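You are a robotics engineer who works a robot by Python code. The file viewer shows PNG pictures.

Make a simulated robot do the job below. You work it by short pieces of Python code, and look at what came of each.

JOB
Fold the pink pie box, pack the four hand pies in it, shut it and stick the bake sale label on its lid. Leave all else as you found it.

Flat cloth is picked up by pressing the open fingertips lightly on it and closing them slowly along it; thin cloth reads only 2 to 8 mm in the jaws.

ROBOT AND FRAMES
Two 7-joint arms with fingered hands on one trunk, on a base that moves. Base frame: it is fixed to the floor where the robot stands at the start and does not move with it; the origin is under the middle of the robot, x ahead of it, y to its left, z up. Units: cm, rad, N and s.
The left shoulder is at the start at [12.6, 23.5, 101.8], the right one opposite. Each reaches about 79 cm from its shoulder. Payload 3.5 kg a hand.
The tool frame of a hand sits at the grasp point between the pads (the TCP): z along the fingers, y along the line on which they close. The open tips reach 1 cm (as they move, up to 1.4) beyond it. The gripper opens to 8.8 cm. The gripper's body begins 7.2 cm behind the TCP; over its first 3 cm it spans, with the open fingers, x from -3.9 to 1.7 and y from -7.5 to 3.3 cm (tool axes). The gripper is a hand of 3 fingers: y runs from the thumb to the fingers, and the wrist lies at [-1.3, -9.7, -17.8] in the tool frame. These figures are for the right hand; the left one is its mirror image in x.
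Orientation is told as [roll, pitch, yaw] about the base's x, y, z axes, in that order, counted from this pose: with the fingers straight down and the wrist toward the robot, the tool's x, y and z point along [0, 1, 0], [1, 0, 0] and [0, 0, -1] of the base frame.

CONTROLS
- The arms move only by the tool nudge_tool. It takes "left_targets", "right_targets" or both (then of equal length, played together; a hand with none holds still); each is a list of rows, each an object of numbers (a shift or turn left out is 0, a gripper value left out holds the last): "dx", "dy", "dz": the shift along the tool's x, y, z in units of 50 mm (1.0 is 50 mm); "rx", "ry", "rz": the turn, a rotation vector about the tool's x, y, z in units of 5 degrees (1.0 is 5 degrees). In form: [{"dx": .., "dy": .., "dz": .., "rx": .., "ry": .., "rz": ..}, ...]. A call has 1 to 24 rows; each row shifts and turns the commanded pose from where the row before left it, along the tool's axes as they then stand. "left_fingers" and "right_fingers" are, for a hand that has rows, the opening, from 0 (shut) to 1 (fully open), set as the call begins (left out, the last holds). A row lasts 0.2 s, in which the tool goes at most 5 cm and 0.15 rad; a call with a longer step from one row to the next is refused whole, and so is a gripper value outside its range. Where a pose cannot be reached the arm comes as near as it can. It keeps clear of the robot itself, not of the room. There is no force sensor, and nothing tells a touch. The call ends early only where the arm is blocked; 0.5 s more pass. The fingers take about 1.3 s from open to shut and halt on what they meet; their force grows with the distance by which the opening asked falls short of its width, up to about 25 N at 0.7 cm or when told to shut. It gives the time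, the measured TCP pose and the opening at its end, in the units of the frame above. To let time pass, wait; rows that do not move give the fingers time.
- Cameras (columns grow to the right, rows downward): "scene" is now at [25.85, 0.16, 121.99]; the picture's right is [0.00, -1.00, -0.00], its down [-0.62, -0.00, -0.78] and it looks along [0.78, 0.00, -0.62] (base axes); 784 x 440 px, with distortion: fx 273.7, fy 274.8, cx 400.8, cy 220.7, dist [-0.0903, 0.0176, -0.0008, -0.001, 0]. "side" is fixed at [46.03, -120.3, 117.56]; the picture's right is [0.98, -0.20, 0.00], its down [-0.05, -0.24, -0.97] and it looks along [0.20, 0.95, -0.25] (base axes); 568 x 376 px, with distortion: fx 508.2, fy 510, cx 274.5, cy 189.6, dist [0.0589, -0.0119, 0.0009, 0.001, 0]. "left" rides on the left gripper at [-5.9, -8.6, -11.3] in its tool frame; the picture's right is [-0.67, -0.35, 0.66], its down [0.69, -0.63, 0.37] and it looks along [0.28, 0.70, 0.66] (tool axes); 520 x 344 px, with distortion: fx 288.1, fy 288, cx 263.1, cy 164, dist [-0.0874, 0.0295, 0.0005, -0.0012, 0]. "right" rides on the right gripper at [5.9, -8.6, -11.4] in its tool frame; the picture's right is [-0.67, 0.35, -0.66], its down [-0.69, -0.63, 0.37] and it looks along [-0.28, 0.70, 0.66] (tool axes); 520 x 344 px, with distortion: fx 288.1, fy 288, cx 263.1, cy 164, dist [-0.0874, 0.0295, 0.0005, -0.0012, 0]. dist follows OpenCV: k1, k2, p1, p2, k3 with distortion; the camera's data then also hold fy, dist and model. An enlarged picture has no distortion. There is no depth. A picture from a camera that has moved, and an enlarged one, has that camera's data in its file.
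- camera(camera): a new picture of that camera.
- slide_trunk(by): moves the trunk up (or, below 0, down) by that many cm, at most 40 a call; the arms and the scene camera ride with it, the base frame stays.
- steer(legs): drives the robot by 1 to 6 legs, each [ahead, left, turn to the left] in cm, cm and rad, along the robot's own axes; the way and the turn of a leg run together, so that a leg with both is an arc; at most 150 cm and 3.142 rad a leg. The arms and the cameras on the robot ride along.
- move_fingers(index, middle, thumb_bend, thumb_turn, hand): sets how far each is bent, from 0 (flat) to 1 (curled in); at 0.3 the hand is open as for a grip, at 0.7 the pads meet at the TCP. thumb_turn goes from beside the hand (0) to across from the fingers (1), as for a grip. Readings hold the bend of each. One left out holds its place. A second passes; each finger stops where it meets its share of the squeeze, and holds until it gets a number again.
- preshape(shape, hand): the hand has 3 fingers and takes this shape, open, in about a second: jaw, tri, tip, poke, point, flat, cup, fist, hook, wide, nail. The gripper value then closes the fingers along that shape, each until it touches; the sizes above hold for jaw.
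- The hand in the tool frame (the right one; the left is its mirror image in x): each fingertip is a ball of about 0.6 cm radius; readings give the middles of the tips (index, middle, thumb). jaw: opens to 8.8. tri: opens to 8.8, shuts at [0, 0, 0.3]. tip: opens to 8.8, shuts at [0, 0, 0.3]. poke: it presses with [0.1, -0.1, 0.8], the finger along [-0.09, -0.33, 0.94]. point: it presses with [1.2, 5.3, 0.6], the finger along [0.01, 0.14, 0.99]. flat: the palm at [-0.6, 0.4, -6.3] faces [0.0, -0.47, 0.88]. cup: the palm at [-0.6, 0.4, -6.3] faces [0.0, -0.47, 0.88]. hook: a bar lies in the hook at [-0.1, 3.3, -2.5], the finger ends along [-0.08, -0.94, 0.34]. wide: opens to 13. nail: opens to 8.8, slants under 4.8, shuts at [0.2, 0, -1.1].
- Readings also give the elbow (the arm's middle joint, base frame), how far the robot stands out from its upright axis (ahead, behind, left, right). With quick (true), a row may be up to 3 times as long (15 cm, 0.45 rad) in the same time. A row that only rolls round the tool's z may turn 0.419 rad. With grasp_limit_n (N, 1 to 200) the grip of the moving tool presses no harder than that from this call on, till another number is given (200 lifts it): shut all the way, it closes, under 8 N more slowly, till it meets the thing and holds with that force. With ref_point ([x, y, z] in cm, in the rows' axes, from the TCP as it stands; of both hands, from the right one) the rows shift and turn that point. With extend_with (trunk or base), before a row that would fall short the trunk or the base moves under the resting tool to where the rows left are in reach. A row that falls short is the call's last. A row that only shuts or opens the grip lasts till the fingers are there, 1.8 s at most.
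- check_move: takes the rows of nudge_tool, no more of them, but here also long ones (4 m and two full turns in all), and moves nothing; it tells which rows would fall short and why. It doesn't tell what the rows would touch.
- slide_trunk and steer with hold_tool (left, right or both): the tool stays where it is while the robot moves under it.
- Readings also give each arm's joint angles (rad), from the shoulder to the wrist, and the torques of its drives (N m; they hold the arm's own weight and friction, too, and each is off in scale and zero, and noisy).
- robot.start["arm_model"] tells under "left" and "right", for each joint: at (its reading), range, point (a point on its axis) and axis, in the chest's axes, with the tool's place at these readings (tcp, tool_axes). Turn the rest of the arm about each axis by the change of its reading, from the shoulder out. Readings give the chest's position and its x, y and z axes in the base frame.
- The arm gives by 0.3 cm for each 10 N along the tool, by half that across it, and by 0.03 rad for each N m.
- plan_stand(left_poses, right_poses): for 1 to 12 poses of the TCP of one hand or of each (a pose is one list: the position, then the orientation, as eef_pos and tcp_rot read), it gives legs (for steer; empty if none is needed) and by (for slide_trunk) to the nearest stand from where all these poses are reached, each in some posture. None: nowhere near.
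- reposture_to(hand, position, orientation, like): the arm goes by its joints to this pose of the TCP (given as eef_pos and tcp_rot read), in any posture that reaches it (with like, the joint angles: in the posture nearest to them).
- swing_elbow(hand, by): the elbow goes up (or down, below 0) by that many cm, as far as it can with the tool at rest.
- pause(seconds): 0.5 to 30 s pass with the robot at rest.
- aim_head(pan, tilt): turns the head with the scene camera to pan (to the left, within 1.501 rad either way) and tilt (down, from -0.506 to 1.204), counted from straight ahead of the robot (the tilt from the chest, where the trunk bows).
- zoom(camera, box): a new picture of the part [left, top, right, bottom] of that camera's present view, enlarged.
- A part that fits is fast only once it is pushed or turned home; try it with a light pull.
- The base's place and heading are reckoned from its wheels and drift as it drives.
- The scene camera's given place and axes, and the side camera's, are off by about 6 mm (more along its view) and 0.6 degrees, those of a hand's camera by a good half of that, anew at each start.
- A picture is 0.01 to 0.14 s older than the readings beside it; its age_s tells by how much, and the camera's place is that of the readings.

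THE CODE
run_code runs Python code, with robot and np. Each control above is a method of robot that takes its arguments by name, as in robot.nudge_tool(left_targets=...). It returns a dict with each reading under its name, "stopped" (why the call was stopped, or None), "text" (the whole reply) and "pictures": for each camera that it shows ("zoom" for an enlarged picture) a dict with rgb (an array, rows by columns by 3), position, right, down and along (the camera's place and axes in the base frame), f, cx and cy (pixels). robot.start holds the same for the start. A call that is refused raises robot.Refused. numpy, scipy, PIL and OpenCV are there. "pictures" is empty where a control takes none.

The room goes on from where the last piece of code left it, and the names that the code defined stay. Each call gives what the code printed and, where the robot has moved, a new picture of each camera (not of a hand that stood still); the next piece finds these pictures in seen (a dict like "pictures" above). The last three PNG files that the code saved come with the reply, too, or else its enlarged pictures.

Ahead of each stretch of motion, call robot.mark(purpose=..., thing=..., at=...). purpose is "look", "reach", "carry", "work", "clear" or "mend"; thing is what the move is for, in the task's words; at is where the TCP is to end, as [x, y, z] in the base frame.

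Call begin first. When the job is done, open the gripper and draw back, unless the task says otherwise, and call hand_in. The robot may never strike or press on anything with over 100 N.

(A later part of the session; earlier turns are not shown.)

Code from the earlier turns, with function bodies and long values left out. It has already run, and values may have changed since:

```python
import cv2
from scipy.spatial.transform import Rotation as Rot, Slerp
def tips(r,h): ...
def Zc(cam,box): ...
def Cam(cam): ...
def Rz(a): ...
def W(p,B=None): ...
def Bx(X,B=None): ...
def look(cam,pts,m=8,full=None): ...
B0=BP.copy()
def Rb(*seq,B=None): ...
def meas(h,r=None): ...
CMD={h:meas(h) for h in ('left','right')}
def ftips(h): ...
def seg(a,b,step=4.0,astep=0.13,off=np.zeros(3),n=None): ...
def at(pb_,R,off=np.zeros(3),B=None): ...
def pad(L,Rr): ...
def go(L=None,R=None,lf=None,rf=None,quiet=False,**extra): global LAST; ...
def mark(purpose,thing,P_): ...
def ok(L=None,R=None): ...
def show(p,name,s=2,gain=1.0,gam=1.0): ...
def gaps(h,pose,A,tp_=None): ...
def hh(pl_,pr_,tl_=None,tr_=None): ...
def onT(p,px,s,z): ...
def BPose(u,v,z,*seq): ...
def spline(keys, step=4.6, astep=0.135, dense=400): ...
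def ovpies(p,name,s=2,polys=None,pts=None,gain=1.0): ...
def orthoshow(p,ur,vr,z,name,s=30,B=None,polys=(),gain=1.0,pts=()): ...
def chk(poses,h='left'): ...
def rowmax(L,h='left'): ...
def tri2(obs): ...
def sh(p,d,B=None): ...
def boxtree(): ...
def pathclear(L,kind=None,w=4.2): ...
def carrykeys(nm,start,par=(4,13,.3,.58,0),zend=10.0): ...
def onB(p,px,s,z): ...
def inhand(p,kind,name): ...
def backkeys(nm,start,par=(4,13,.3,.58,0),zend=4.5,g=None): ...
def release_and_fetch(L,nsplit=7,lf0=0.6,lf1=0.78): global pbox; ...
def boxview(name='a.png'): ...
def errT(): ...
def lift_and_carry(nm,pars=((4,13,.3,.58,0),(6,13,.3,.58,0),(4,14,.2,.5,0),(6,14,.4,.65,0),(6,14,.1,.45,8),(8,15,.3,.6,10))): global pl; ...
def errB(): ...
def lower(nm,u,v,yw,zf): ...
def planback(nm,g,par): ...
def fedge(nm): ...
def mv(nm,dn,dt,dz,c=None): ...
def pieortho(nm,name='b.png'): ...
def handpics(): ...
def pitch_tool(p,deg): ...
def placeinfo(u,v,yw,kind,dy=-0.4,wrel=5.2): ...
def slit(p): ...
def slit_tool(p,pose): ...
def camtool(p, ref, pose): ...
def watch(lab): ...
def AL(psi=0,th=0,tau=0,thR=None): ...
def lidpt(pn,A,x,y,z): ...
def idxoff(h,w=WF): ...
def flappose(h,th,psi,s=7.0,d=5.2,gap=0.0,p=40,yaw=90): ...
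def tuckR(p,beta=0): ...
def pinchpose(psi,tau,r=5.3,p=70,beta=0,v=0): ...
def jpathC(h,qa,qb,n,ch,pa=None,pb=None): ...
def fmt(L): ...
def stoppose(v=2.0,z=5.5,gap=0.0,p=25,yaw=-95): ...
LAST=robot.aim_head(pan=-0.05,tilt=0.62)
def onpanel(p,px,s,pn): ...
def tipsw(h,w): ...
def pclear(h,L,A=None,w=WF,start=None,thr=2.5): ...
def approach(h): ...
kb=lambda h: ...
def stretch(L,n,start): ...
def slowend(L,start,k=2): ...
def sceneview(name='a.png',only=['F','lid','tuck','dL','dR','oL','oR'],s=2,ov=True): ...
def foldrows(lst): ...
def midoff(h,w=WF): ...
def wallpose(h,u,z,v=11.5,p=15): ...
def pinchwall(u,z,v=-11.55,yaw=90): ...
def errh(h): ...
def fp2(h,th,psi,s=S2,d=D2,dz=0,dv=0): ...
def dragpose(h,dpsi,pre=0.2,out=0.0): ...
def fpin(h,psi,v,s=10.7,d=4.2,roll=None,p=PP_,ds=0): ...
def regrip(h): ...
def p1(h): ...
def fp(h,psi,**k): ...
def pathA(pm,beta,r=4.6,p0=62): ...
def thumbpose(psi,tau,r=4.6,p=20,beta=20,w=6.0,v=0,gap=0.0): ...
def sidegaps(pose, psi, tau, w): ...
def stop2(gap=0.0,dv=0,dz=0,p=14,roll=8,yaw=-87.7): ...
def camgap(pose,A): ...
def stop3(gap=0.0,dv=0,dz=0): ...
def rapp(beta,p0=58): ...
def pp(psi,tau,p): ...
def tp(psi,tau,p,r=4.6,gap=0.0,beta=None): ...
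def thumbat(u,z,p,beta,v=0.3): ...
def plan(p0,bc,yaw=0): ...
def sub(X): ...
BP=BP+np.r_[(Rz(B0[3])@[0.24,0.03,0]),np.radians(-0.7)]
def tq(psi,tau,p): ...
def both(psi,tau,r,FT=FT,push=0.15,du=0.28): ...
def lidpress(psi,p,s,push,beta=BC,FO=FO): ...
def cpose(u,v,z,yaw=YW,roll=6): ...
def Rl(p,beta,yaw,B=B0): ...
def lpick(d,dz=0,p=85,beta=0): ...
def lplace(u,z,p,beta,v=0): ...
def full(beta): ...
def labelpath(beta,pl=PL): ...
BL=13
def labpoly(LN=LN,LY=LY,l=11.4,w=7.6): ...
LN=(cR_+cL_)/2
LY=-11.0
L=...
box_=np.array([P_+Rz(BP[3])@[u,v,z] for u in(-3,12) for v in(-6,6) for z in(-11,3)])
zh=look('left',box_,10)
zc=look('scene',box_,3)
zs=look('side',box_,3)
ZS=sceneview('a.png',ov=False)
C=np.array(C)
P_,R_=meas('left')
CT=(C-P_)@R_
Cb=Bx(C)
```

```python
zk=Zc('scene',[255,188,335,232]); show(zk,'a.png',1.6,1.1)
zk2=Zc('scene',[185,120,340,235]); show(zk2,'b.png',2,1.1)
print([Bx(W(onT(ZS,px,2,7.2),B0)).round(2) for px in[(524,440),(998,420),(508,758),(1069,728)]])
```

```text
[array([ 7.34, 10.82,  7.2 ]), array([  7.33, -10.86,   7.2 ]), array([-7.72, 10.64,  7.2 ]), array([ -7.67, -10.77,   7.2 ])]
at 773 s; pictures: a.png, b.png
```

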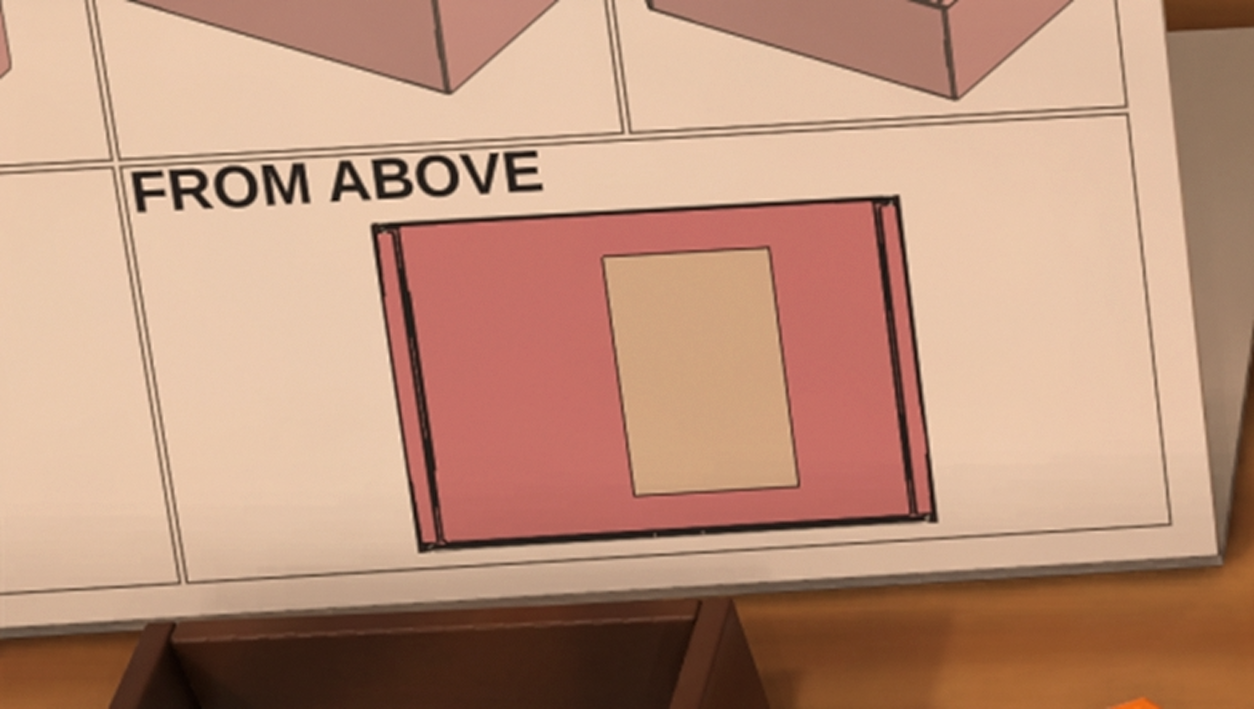

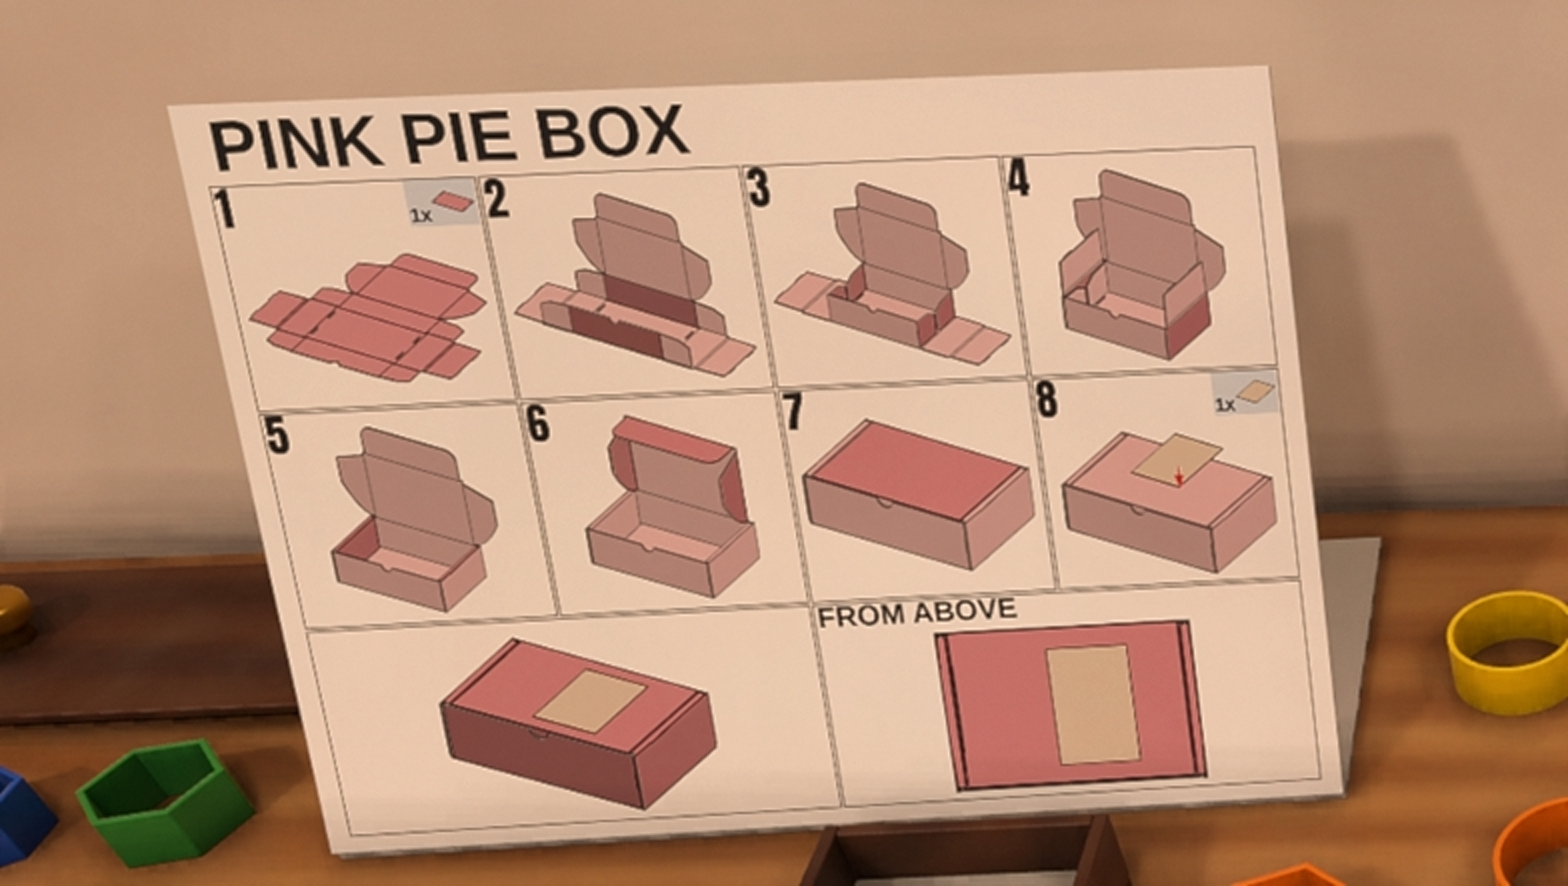

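```python
Hm=cv2.getPerspectiveTransform(np.float32([(373,225),(898,196),(936,521),(419,551)]),np.float32([(7.8,11.95),(7.8,-11.95),(-7.9,-11.95),(-7.9,11.95)]))
lab=cv2.perspectiveTransform(np.float32([[(602,256),(768,246),(799,486),(635,496)]]),Hm)[0]; print(lab.round(2),lab.mean(0))
# label frame in the tool
CTm_near=(CT[0]+CT[1])/2; CTm_far=(CT[2]+CT[3])/2
ey=(CT[1]-CT[0])+(CT[3]-CT[2]); ey/=np.linalg.norm(ey); ch=CTm_far-CTm_near; ex=ch-ey*(ch@ey); ex/=np.linalg.norm(ex); ez=np.cross(ex,ey); LF=np.c_[ex,ey,ez]
def labpose(pnear,droop):
    Rw=Rz(BP[3])@Rot.from_euler('y',droop,degrees=True).as_matrix()@LF.T
    return at(pnear,Rw,CTm_near)
t=labpose([-5.53,5.95,20],32.6); print(Bx(t[0]+CT@t[1].T).round(2),np.degrees(Rot.from_matrix(t[1].T@CMD['left'][1]).magnitude()))
for droop in (32,40,48):
    for z in (9.0,9.6):
        t=labpose([-5.6,-2,z],droop); print(droop,z,gaps('left',t,AL(91,90,90),ftips('left')),Bx(t[0]+t[1]@[1.3,-9.7,-17.8]).round(0),chk(sub(spline([CMD['left'],labpose([-4,-2,13.6],32),t])),'left'))
```

```text
[[ 5.74  1.81]
 [ 5.77 -5.77]
 [-5.81 -5.84]
 [-5.84  1.74]] [-0.036 -2.017]
[[-5.54  2.12 20.02]
 [-5.52  9.78 19.98]
 [ 4.03  2.1  13.88]
 [ 4.    9.8  13.91]] 5.092322375194939
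32 9.0 {'thumb/F': 0.44, 'thumb/tuck': 0.8, 'thumb/lid': 1.14} [-25.  -4.   4.] ok
32 9.6 {'thumb/F': 1.04, 'thumb/tuck': 1.4} [-25.  -4.   5.] ok
40 9.0 {'thumb/F': 0.75, 'thumb/tuck': 0.98, 'thumb/lid': 1.19} [-25.  -4.   7.] ok
40 9.6 {'thumb/F': 1.35, 'thumb/tuck': 1.58} [-25.  -4.   7.] ok
48 9.0 {'thumb/F': 1.08, 'thumb/tuck': 1.16, 'thumb/lid': 1.18} [-25.  -4.  10.] ok
48 9.6 {} [-25.  -4.  10.] ok
at 773 s; pictures: scene, side
```

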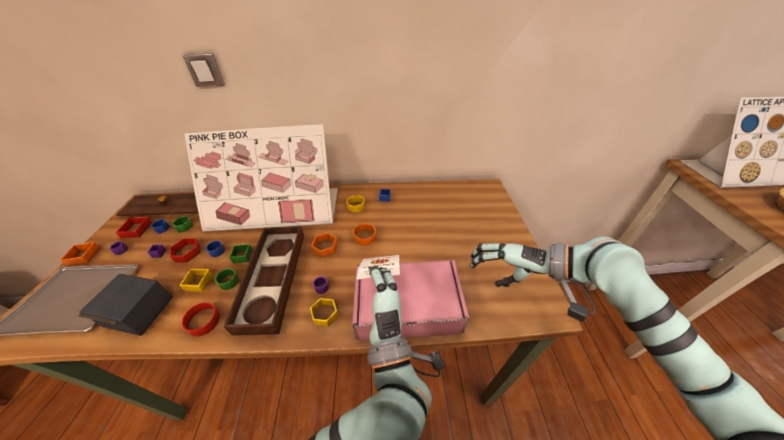

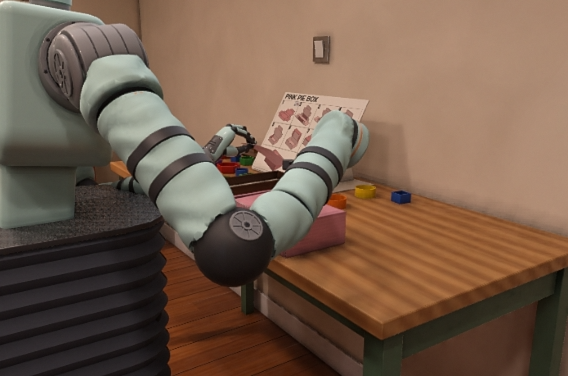

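```python
VLAB=-2.0; WP=4.4; FP=tipsw('right',WP)
k0=labpose([-3.85,VLAB,14.6],32.6); k1=labpose([-3.85,VLAB,13.3],32.6)
L=spline([CMD['left'],labpose([-4.3,0.2,17.0],32.6),k0],step=2.6)+[k1]+spline([k1,labpose([-4.8,VLAB,11.3],32),labpose([-5.25,VLAB,10.0],33),labpose([-5.42,VLAB,9.25],34)],step=0.9)
def rpress(u,z,v=VLAB,yaw=90,p=0): return at([u,v,z],Rb('y',-p,'z',yaw),np.r_[FP[:2,0].mean(),0,0.29])
R=spline([CMD['right'],BPose(0.5,-10,15.5,'y',-16,'z',76),rpress(2.4,12.5,-3.5,88,3),rpress(2.4,9.6)],step=2.2,astep=0.09)
R=[CMD['right']]*max(0,len(L)-len(R)+1)+R
print(len(L),len(R)); ok(L,R)
Lp,Rp,n=pad(L,R); print([hh(a,b,ftips('left'),FP)[0] for a,b in zip(Lp,Rp)]); print([Bx(x[0]).round(1).tolist() for x in Rp])
print(chk(R+[rpress(2.4,7.5),rpress(4.6,7.5),rpress(-4.8,7.3),rpress(-4.8,12)],'right'))
E=L[-1]; Lout=[(E[0]-E[1][:,2]*2.2+[0,0,0.2],E[1])]; Lout+=spline([Lout[0],lplace(-9.5,12.5,60,10,3),lplace(-8,16,45,0,16)])
print(chk(sub(L+Lout),'left')); print(gaps('left',Lout[0],AL(91,90,90),tipsw('left',2.0)),gaps('left',E,AL(91,90,90),tipsw('left',2.0)))
```

```text
10 11
check n=11: every row is in reach
[14.11, 10.93, 8.06, 5.94, 5.34, 5.05, 4.89, 5.05, 5.49, 5.72, 5.54]
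[[-3.0, -15.0, 16.0], [-2.1, -14.1, 16.0], [-1.2, -13.1, 15.9], [-0.5, -12.0, 15.8], [0.2, -10.7, 15.6], [0.8, -9.2, 15.4], [1.3, -7.4, 14.9], [1.8, -5.6, 14.1], [2.1, -4.0, 13.2], [2.3, -2.8, 11.7], [2.2, -2.0, 9.9]]
ok
ok
{'thumb/F': 0.73, 'thumb/tuck': 0.93} {'thumb/F': -0.18, 'thumb/tuck': 0.02, 'thumb/lid': 0.23}
at 773 s; pictures: scene, side
```

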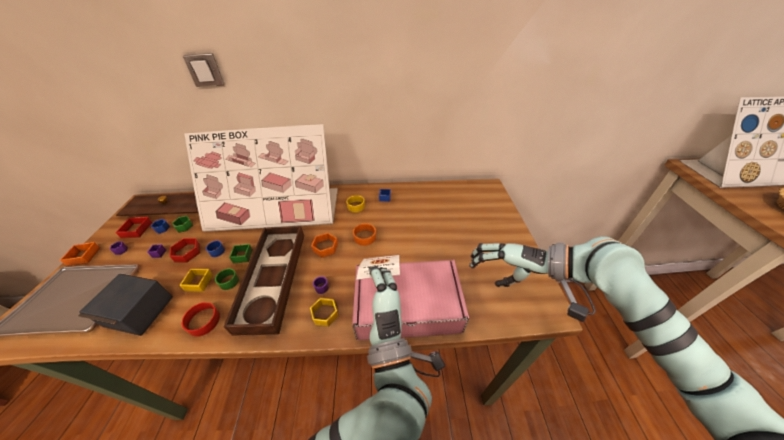

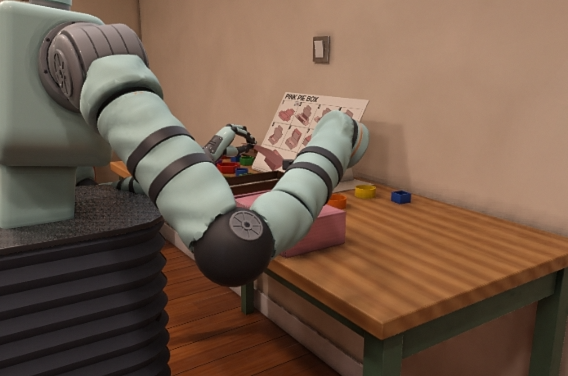

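```python
mark('carry','bake sale label',L[-1][0]); go(L,R,rf=0.5); print(ftips('left'),ftips('right'))
LABP=W(np.array([[5.7,VLAB+3.8,7.25],[5.7,VLAB-3.8,7.25],[-5.8,VLAB-3.8,7.1],[-5.8,VLAB+3.8,7.1]]))
box_=W(np.array([[u,v,z] for u in(-9,9) for v in(-12,12) for z in(5,12)]))
zc=look('scene',box_,3); ovpies(zc,'a.png',1.6,polys=[LABP])
zs=look('side',box_,3); ovpies(zs,'b.png',1.8,polys=[])
pr=Cam('right'); ovpies(pr,'c.png',2,polys=[LABP],gain=1.2)
```

```text
t 775.7
left tcp [-4.91 -2.04  9.26] err [-0.04  0.05 -0.02] [ 0.1 -0.3  0.1] w 0.01 bend [0.7, 0.71, 0.71, 1.0]
   tips [[-4.36, -2.48, 9.56], [-4.73, -1.1, 9.7], [-4.83, -2.02, 8.93]] tq [6.16, -5.29, 1.32, 4.4, -0.59, -0.16, 0.14] q [0.44, -0.04, -1.2, 1.39, 0.9, 1.79, -2.2] elb [-33.  23.   9.]
right tcp [ 2.22 -2.09 10.15] err [ 0.01 -0.09  0.26] [-0.  -0.1 -0.2] w 4.25 bend [0.5, 0.5, 0.51, 1.0]
   tips [[1.81, 0.69, 9.79], [3.12, 0.66, 9.93], [2.22, -4.97, 9.83]] tq [9.2, 3.18, 4.32, 2.29, 0.18, 0.34, 0.04] q [0.99, 0.6, -0.72, 1.52, 1.89, -1.54, -0.3] elb [-18. -31.  24.]
[[-0.49  0.49  0.34]
 [ 0.95  0.39  0.27]
 [-0.04 -0.29  0.17]] [[ 0.42  2.78  0.36]
 [-0.89  2.75  0.22]
 [-0.01 -2.88  0.32]]
at 776 s; pictures: scene, right, left, side, a.png, b.png, c.png
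```

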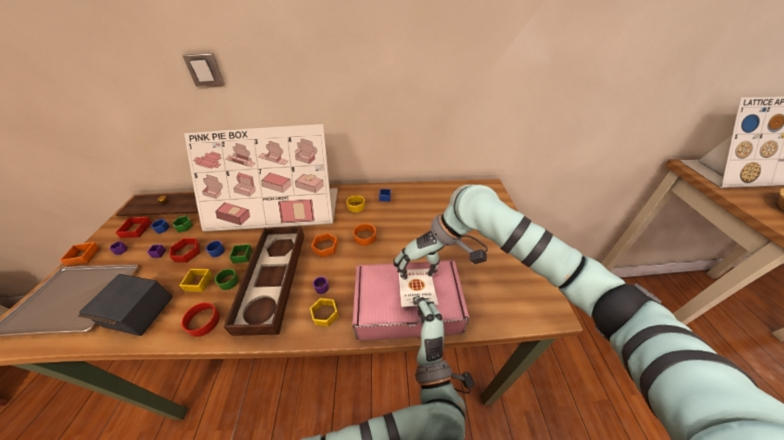

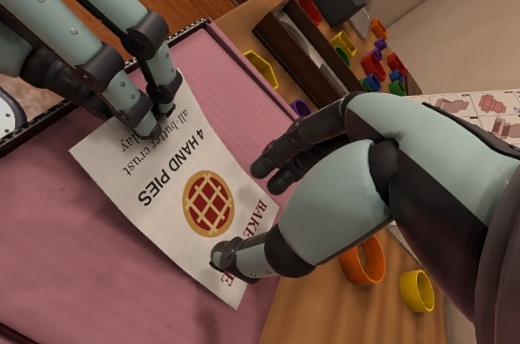

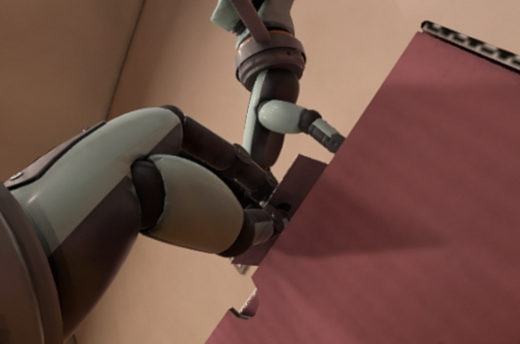

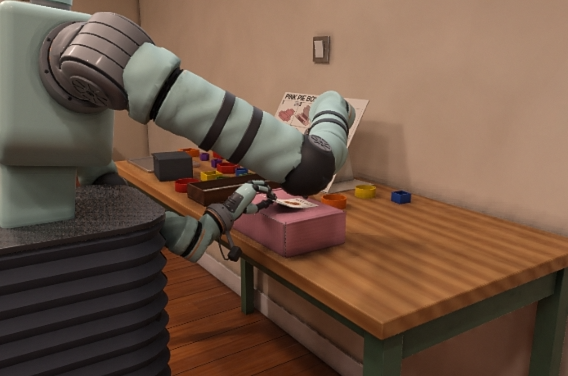

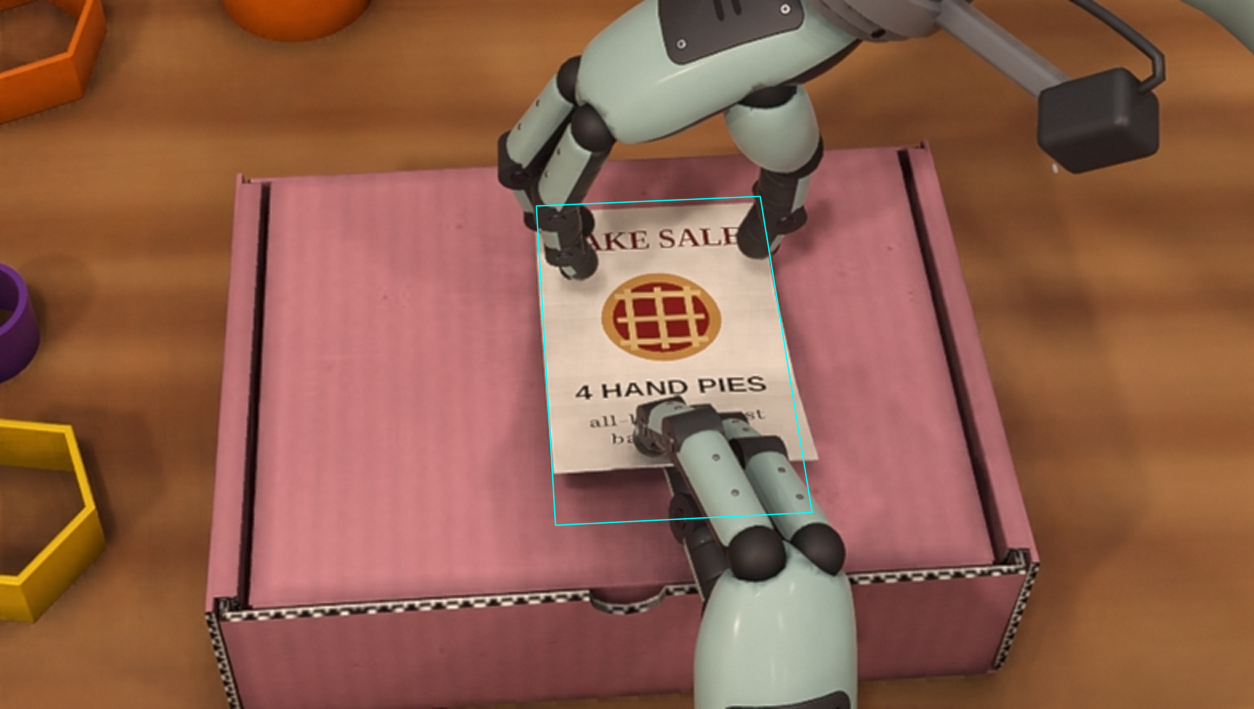

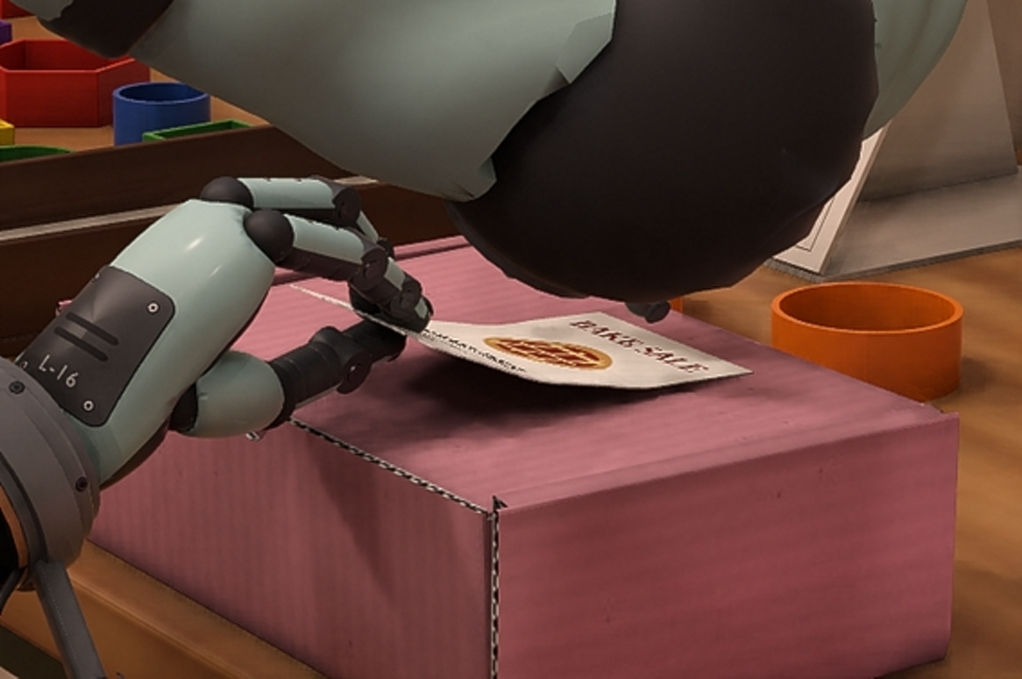

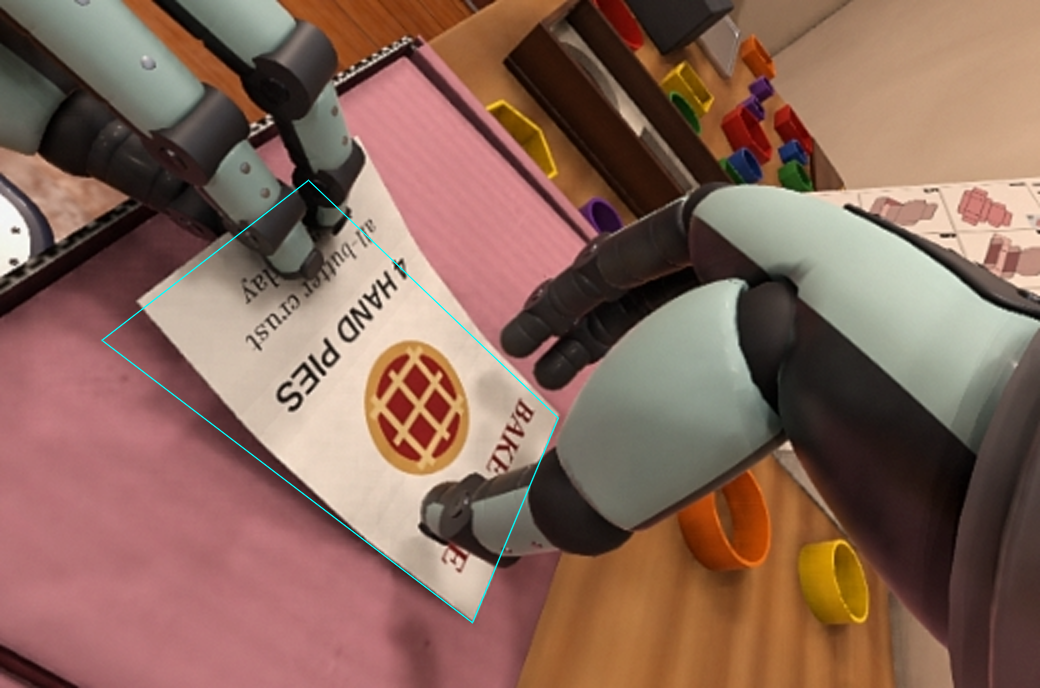

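```python
TQ0=np.array(LAST['right_joint torques']); q0=np.array(LAST['right_joint angles'])
R=[rpress(3.6,8.7),rpress(4.2,7.9),rpress(4.2,7.3),rpress(4.2,7.3)]
mark('work','bake sale label',R[-1][0]); g1=go(None,R)
print(ftips('right'))
if g1:
    E=CMD['left']; L=[sh(E,[0,0,0.25],BP),sh(E,[-0.1,0,0.5],BP),(E[0]-E[1][:,2]*1.2+[0,0,0.5],E[1]),(E[0]-E[1][:,2]*2.4+[0,0,0.3],E[1])]
    if ok(L):
        mark('clear','bake sale label',L[-1][0]); go(L,None,lf=0.2)
zc=look('scene',box_,3); ovpies(zc,'a.png',1.6,polys=[LABP])
zs=look('side',box_,3); ovpies(zs,'b.png',1.8,polys=[])
pr=Cam('right'); ovpies(pr,'c.png',2,polys=[LABP],gain=1.2)
```

```text
t 776.7
left tcp [-4.89 -2.03  9.26] err [-0.03  0.07 -0.02] [ 0.  -0.5  0.1] w 0.01 bend [0.7, 0.71, 0.71, 1.0]
   tips [[-4.34, -2.47, 9.57], [-4.72, -1.08, 9.7], [-4.81, -2.0, 8.93]] tq [6.06, -5.75, 1.01, 4.7, -0.67, -0.24, 0.13] q [0.44, -0.04, -1.2, 1.38, 0.9, 1.79, -2.2] elb [-33.  23.   9.]
right tcp [ 4.01 -2.03  8.04] err [-0.01 -0.03  0.45] [ 0.2 -0.2 -0.2] w 4.31 bend [0.51, 0.51, 0.5, 1.0]
   tips [[3.58, 0.56, 7.74], [4.85, 0.69, 7.73], [4.01, -4.91, 7.71]] tq [6.08, 3.02, 1.59, 0.65, -0.35, -0.56, -0.14] q [0.99, 0.55, -0.72, 1.39, 1.88, -1.52, -0.4] elb [-17. -29.  23.]
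[[ 0.44  2.59  0.31]
 [-0.83  2.72  0.32]
 [-0.01 -2.88  0.32]]
check n=4: every row is in reach
t 778.1
left tcp [-7.15 -2.42 10.21] err [-0.03  0.23 -0.01] [ 0.  -0.5  0.1] w 1.96 bend [0.63, 0.63, 0.6, 1.0]
   tips [[-6.3, -3.0, 11.45], [-6.58, -1.67, 11.6], [-7.42, -2.26, 8.55]] tq [5.75, -5.62, 1.65, 4.26, -0.48, -0.27, 0.16] q [0.44, -0.03, -1.26, 1.45, 0.88, 1.87, -2.3] elb [-33.  23.   9.]
right tcp [ 3.86 -2.06  8.09] err [-0.16 -0.06  0.5 ] [ 0.1 -0.2 -0.4] w 4.57 bend [0.49, 0.5, 0.5, 0.99]
   tips [[3.32, 0.9, 7.72], [4.72, 0.73, 7.87], [3.75, -5.0, 7.78]] tq [7.41, 3.45, 2.7, 0.96, -0.41, -0.41, -0.4] q [0.99, 0.55, -0.72, 1.39, 1.87, -1.52, -0.39] elb [-17. -30.  23.]
at 778 s; pictures: scene, right, left, side, a.png, b.png, c.png
```

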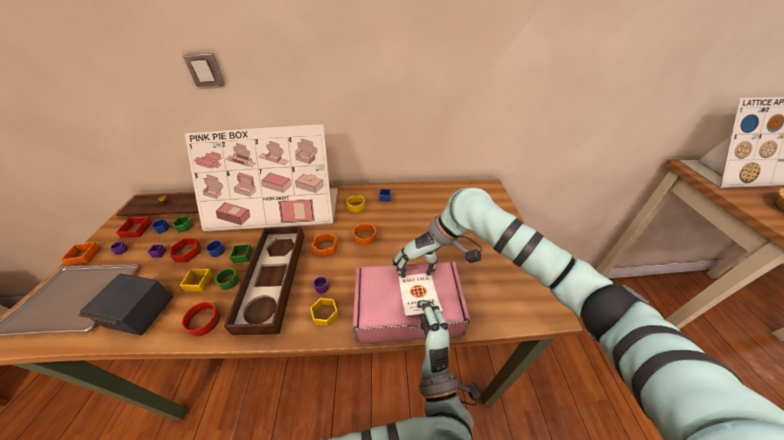

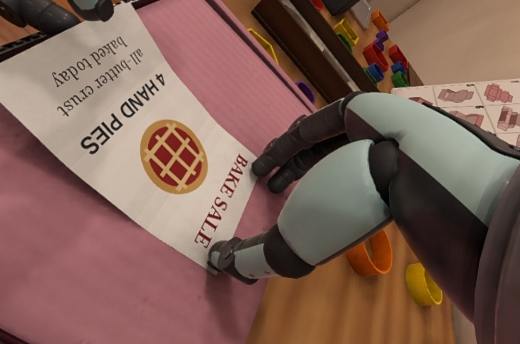

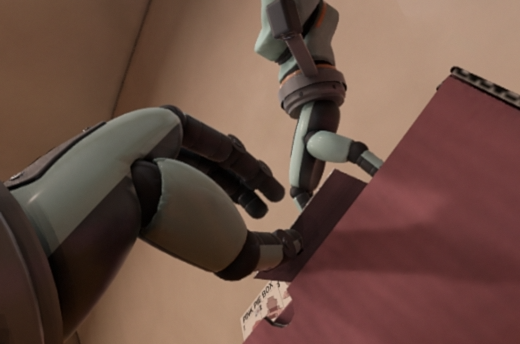

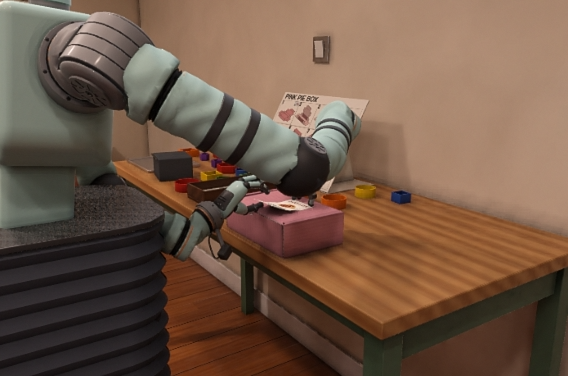

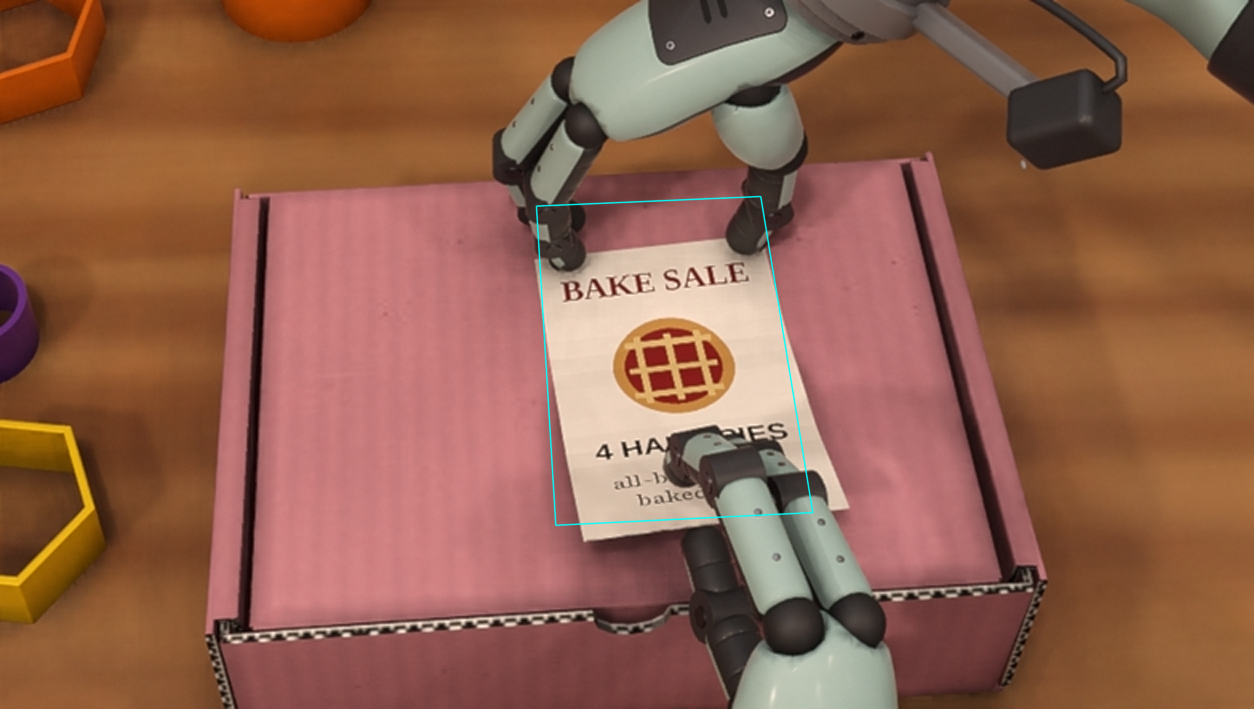

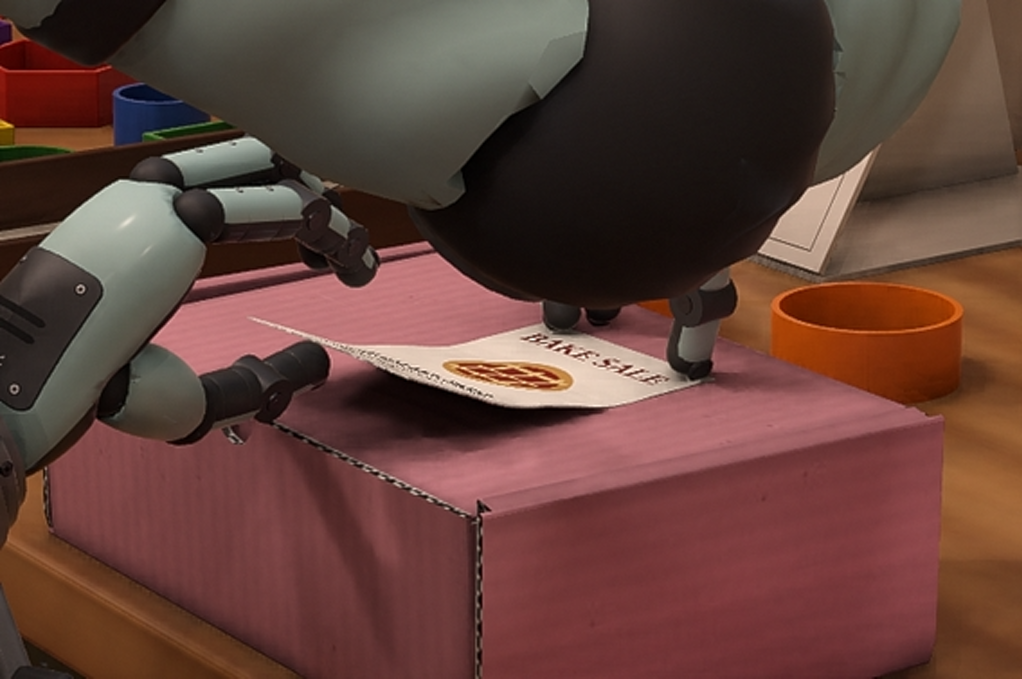

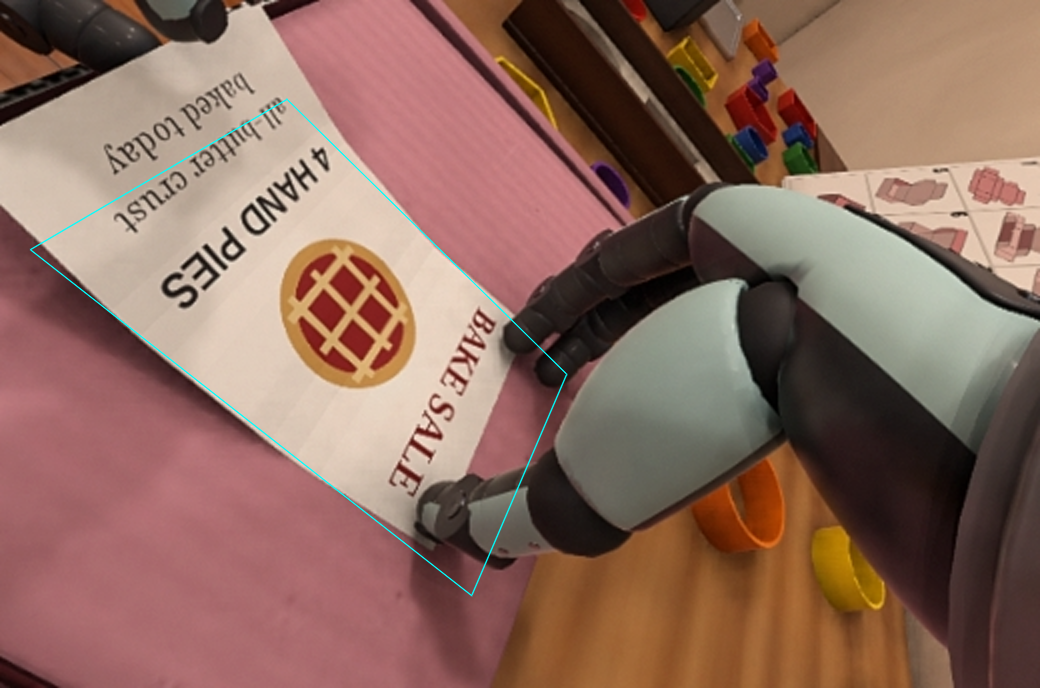

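```python
th=tips(LAST,'left')[2]
zh=look('left',np.array([th]),55); show(zh,'a.png',2,1.7)
zs2=look('side',np.array([th+[0,0,0]]),22); show(zs2,'b.png',2,1.4)
zr=look('right',np.array([th]),60); show(zr,'c.png',2,1.4)
print(ftips('left'))
```

```text
[[-0.54  1.48  0.34]
 [ 0.82  1.42  0.34]
 [-0.04 -1.68  0.21]]
at 778 s; pictures: a.png, b.png, c.png
```

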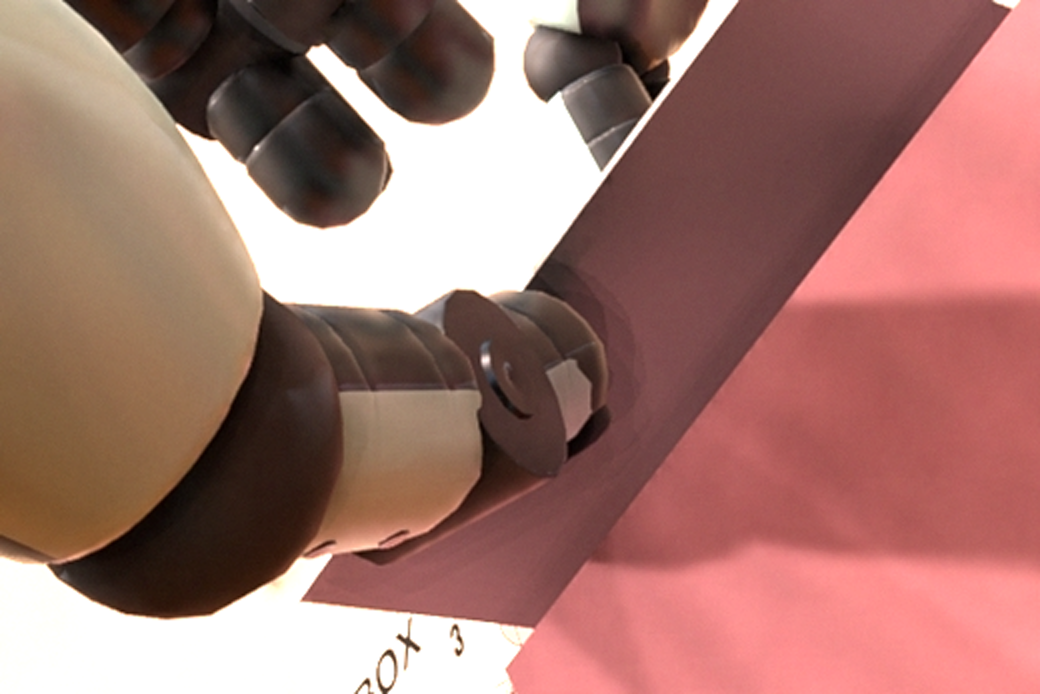

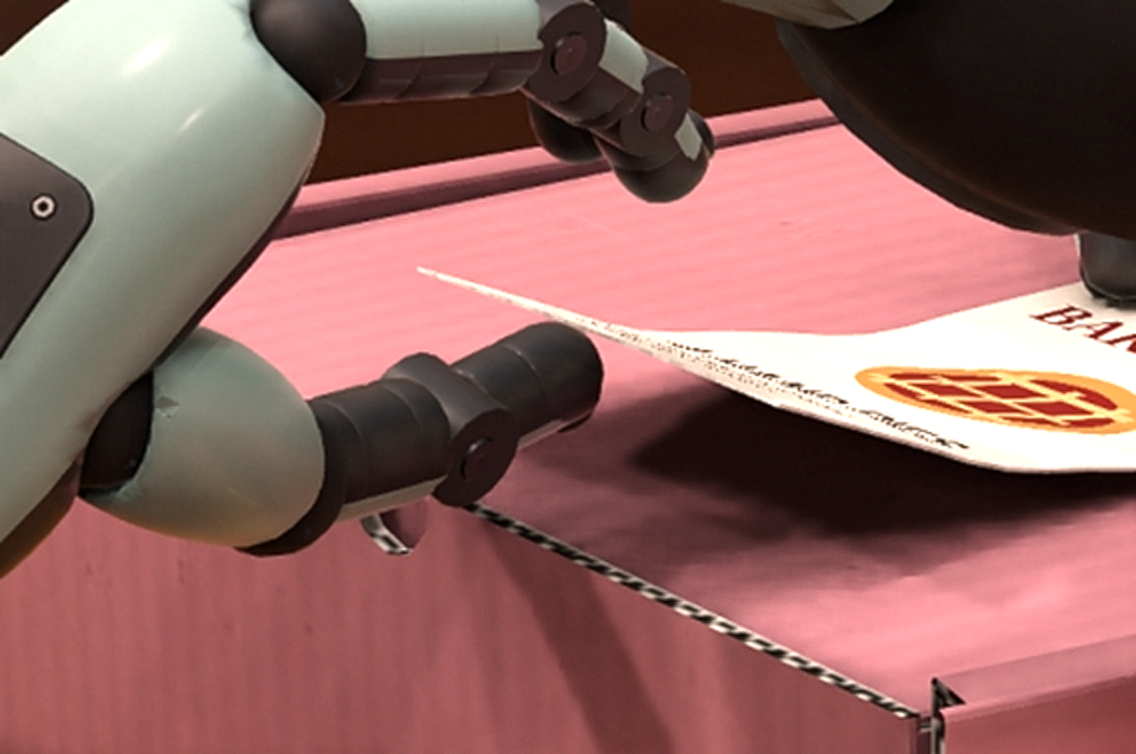

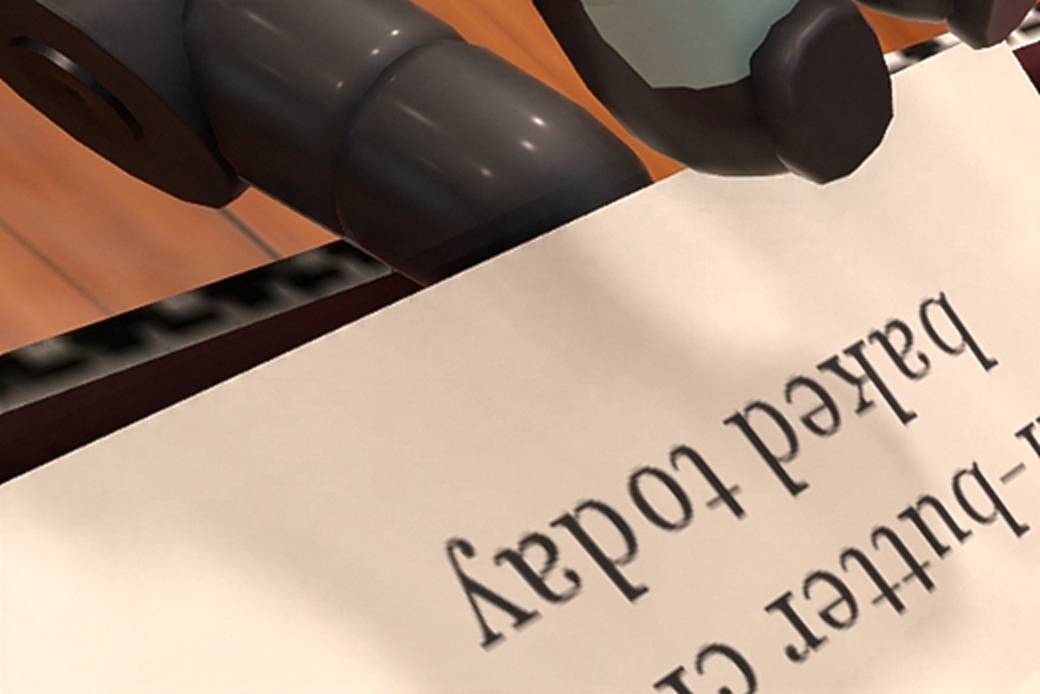

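```python
lidc=np.array([onT(zc,px,1.6,z_) for px,z_ in[((271,197),7.25),((903,165),7.25),((251,621),7.0),((1003,582),7.0)]]); lidc=Bx(W(lidc,B0)); print(lidc.round(2))
farc=np.array([Bx(W(onT(zc,px,1.6,7.25),B0)) for px in[(535,259),(764,237)]]); print('far',farc.round(2))
nl,r1=tri2([(zc,(584,541),1.6),(zs,(248,318),1.8)]); print('nearL',Bx(nl).round(2),r1)
nl2,r1=tri2([(zc,(584,541),1.6),(zh,(301,601),2)]); print('nearL',Bx(nl2).round(2),r1)
print('nearR',Bx(W(onT(zc,(849,508),1.6,Bx(nl2)[2]),B0)).round(2))
orthoshow(zc,(-10,10),(-13,13),7.25,'a.png',s=45,B=BP)
```

```text
[[  6.53  10.73   7.25]
 [  6.76 -10.88   7.25]
 [ -8.21  10.56   7.  ]
 [ -8.2  -10.96   7.  ]]
far [[ 3.53  1.94  7.25]
 [ 4.01 -5.7   7.25]]
nearL [-7.5   1.12  9.15] [0.07, 0.07]
nearL [-7.34  1.16  8.84] [0.1, 0.1]
nearR [-6.67 -6.56  8.84]
at 778 s; pictures: a.png
```

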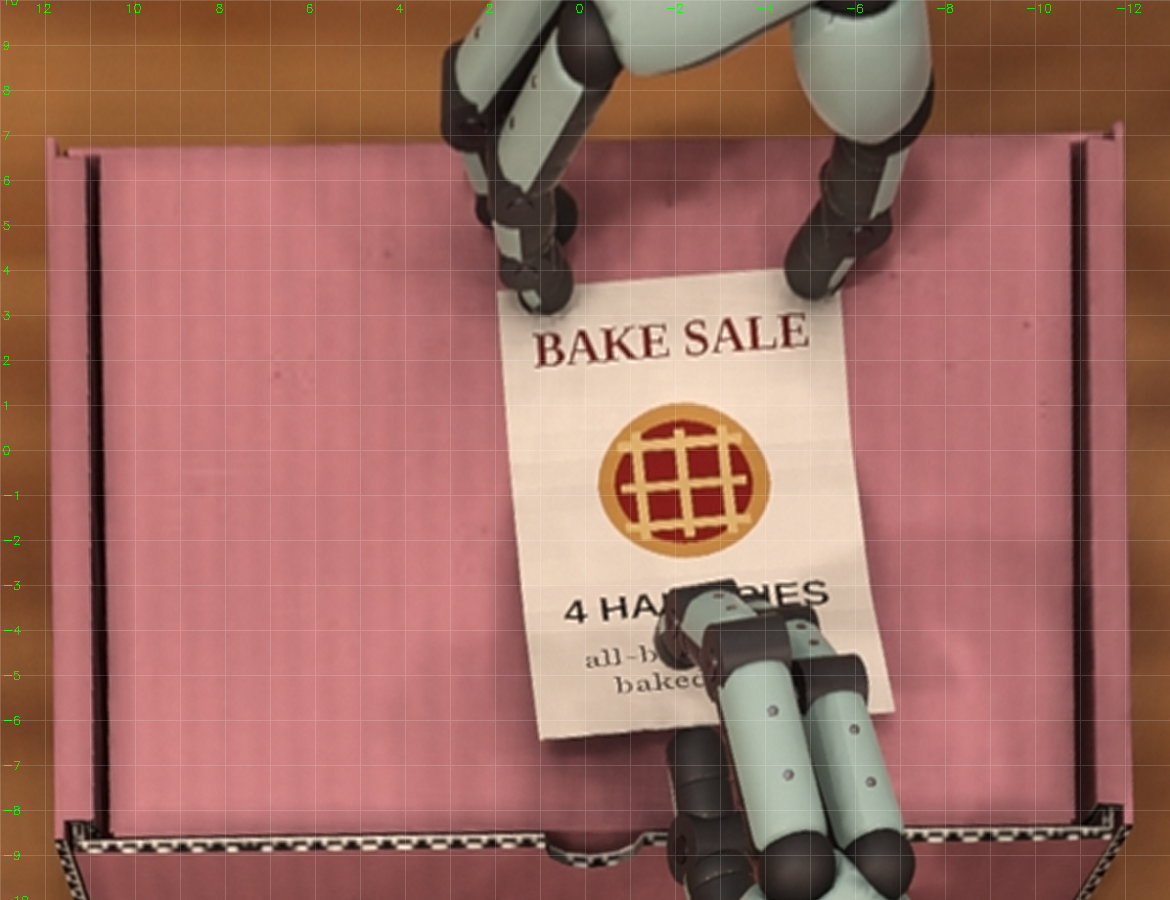

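```python
BP=BP+np.r_[Rz(BP[3])@[-0.72,-0.08,0],np.radians(0.8)]
print(Bx(BP[:3],B0).round(2),np.degrees(BP[3]-B0[3]))
def labpose2(pn,droop,yaw=0):
    Rw=Rz(BP[3]+np.radians(yaw))@Rot.from_euler('y',droop,degrees=True).as_matrix()@LF.T
    return at(pn,Rw,CTm_near)
edge=(Bx(nl2)+Bx(W(onT(zc,(849,508),1.6,Bx(nl2)[2]),B0)))/2; print('near edge',edge.round(2),'tcp',Bx(CMD['left'][0]).round(2))
a1=labpose2([edge[0]+0.1,edge[1],9.75],34,3.0); a2=labpose2([edge[0]+0.15,edge[1],9.3],34,3.0)
print(Bx(a1[0]).round(2),gaps('left',a1,AL(91,90,90),tipsw('left',1.6)),chk(seg(CMD['left'],a1,n=2)+[a2],'left'))
mark('mend','bake sale label',a2[0])
g1=go(seg(CMD['left'],a1,n=2),None,lf=0.12,quiet=True)
if g1: go([a2,a2,a2],None,lf=0.0,grasp_limit_n=4)
print(ftips('left'))
zc=look('scene',box_,3); orthoshow(zc,(-10,10),(-13,13),7.25,'a.png',s=45,B=BP)
zs=look('side',box_,3); ovpies(zs,'b.png',1.8,polys=[])
zh=look('left',np.array([tips(LAST,'left')[2]]),70); show(zh,'c.png',2,1.7)
```

```text
[-7.1  11.97  0.  ] 0.6625068040916058
near edge [-6.32 -2.53  8.84] tcp [-6.43 -2.47 10.22]
[-5.67 -2.6   9.78] {'thumb/F': 0.54, 'thumb/tuck': 0.78, 'thumb/lid': 0.98} ok
t 780.4
left tcp [-5.67 -2.46  9.37] err [-0.05  0.14  0.04] [ 0.1 -0.4 -0.1] w 0.01 bend [0.7, 0.71, 0.7, 1.0]
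   tips [[-5.19, -2.92, 9.48], [-5.43, -1.47, 9.86], [-5.58, -2.34, 8.62]] tq [6.31, -4.91, 1.65, 4.24, -0.55, -0.33, 0.11] q [0.51, -0.07, -1.29, 1.34, 0.87, 2.02, -2.35] elb [-30.  22.  10.]
right tcp [ 4.59 -2.02  8.11] err [-0.12 -0.04  0.52] [-0.  -0.2 -0. ] w 4.4 bend [0.5, 0.5, 0.5, 1.0]
   tips [[4.12, 0.73, 7.78], [5.48, 0.75, 7.88], [4.63, -4.96, 7.83]] tq [7.17, 3.84, 2.49, 0.96, -0.52, -0.26, -0.27] q [1.0, 0.55, -0.72, 1.38, 1.88, -1.53, -0.4] elb [-17. -29.  23.]
[[-0.54  0.28  0.28]
 [ 0.96  0.46  0.36]
 [-0.02 -0.7   0.31]]
at 780 s; pictures: scene, left, side, a.png, b.png, c.png
```

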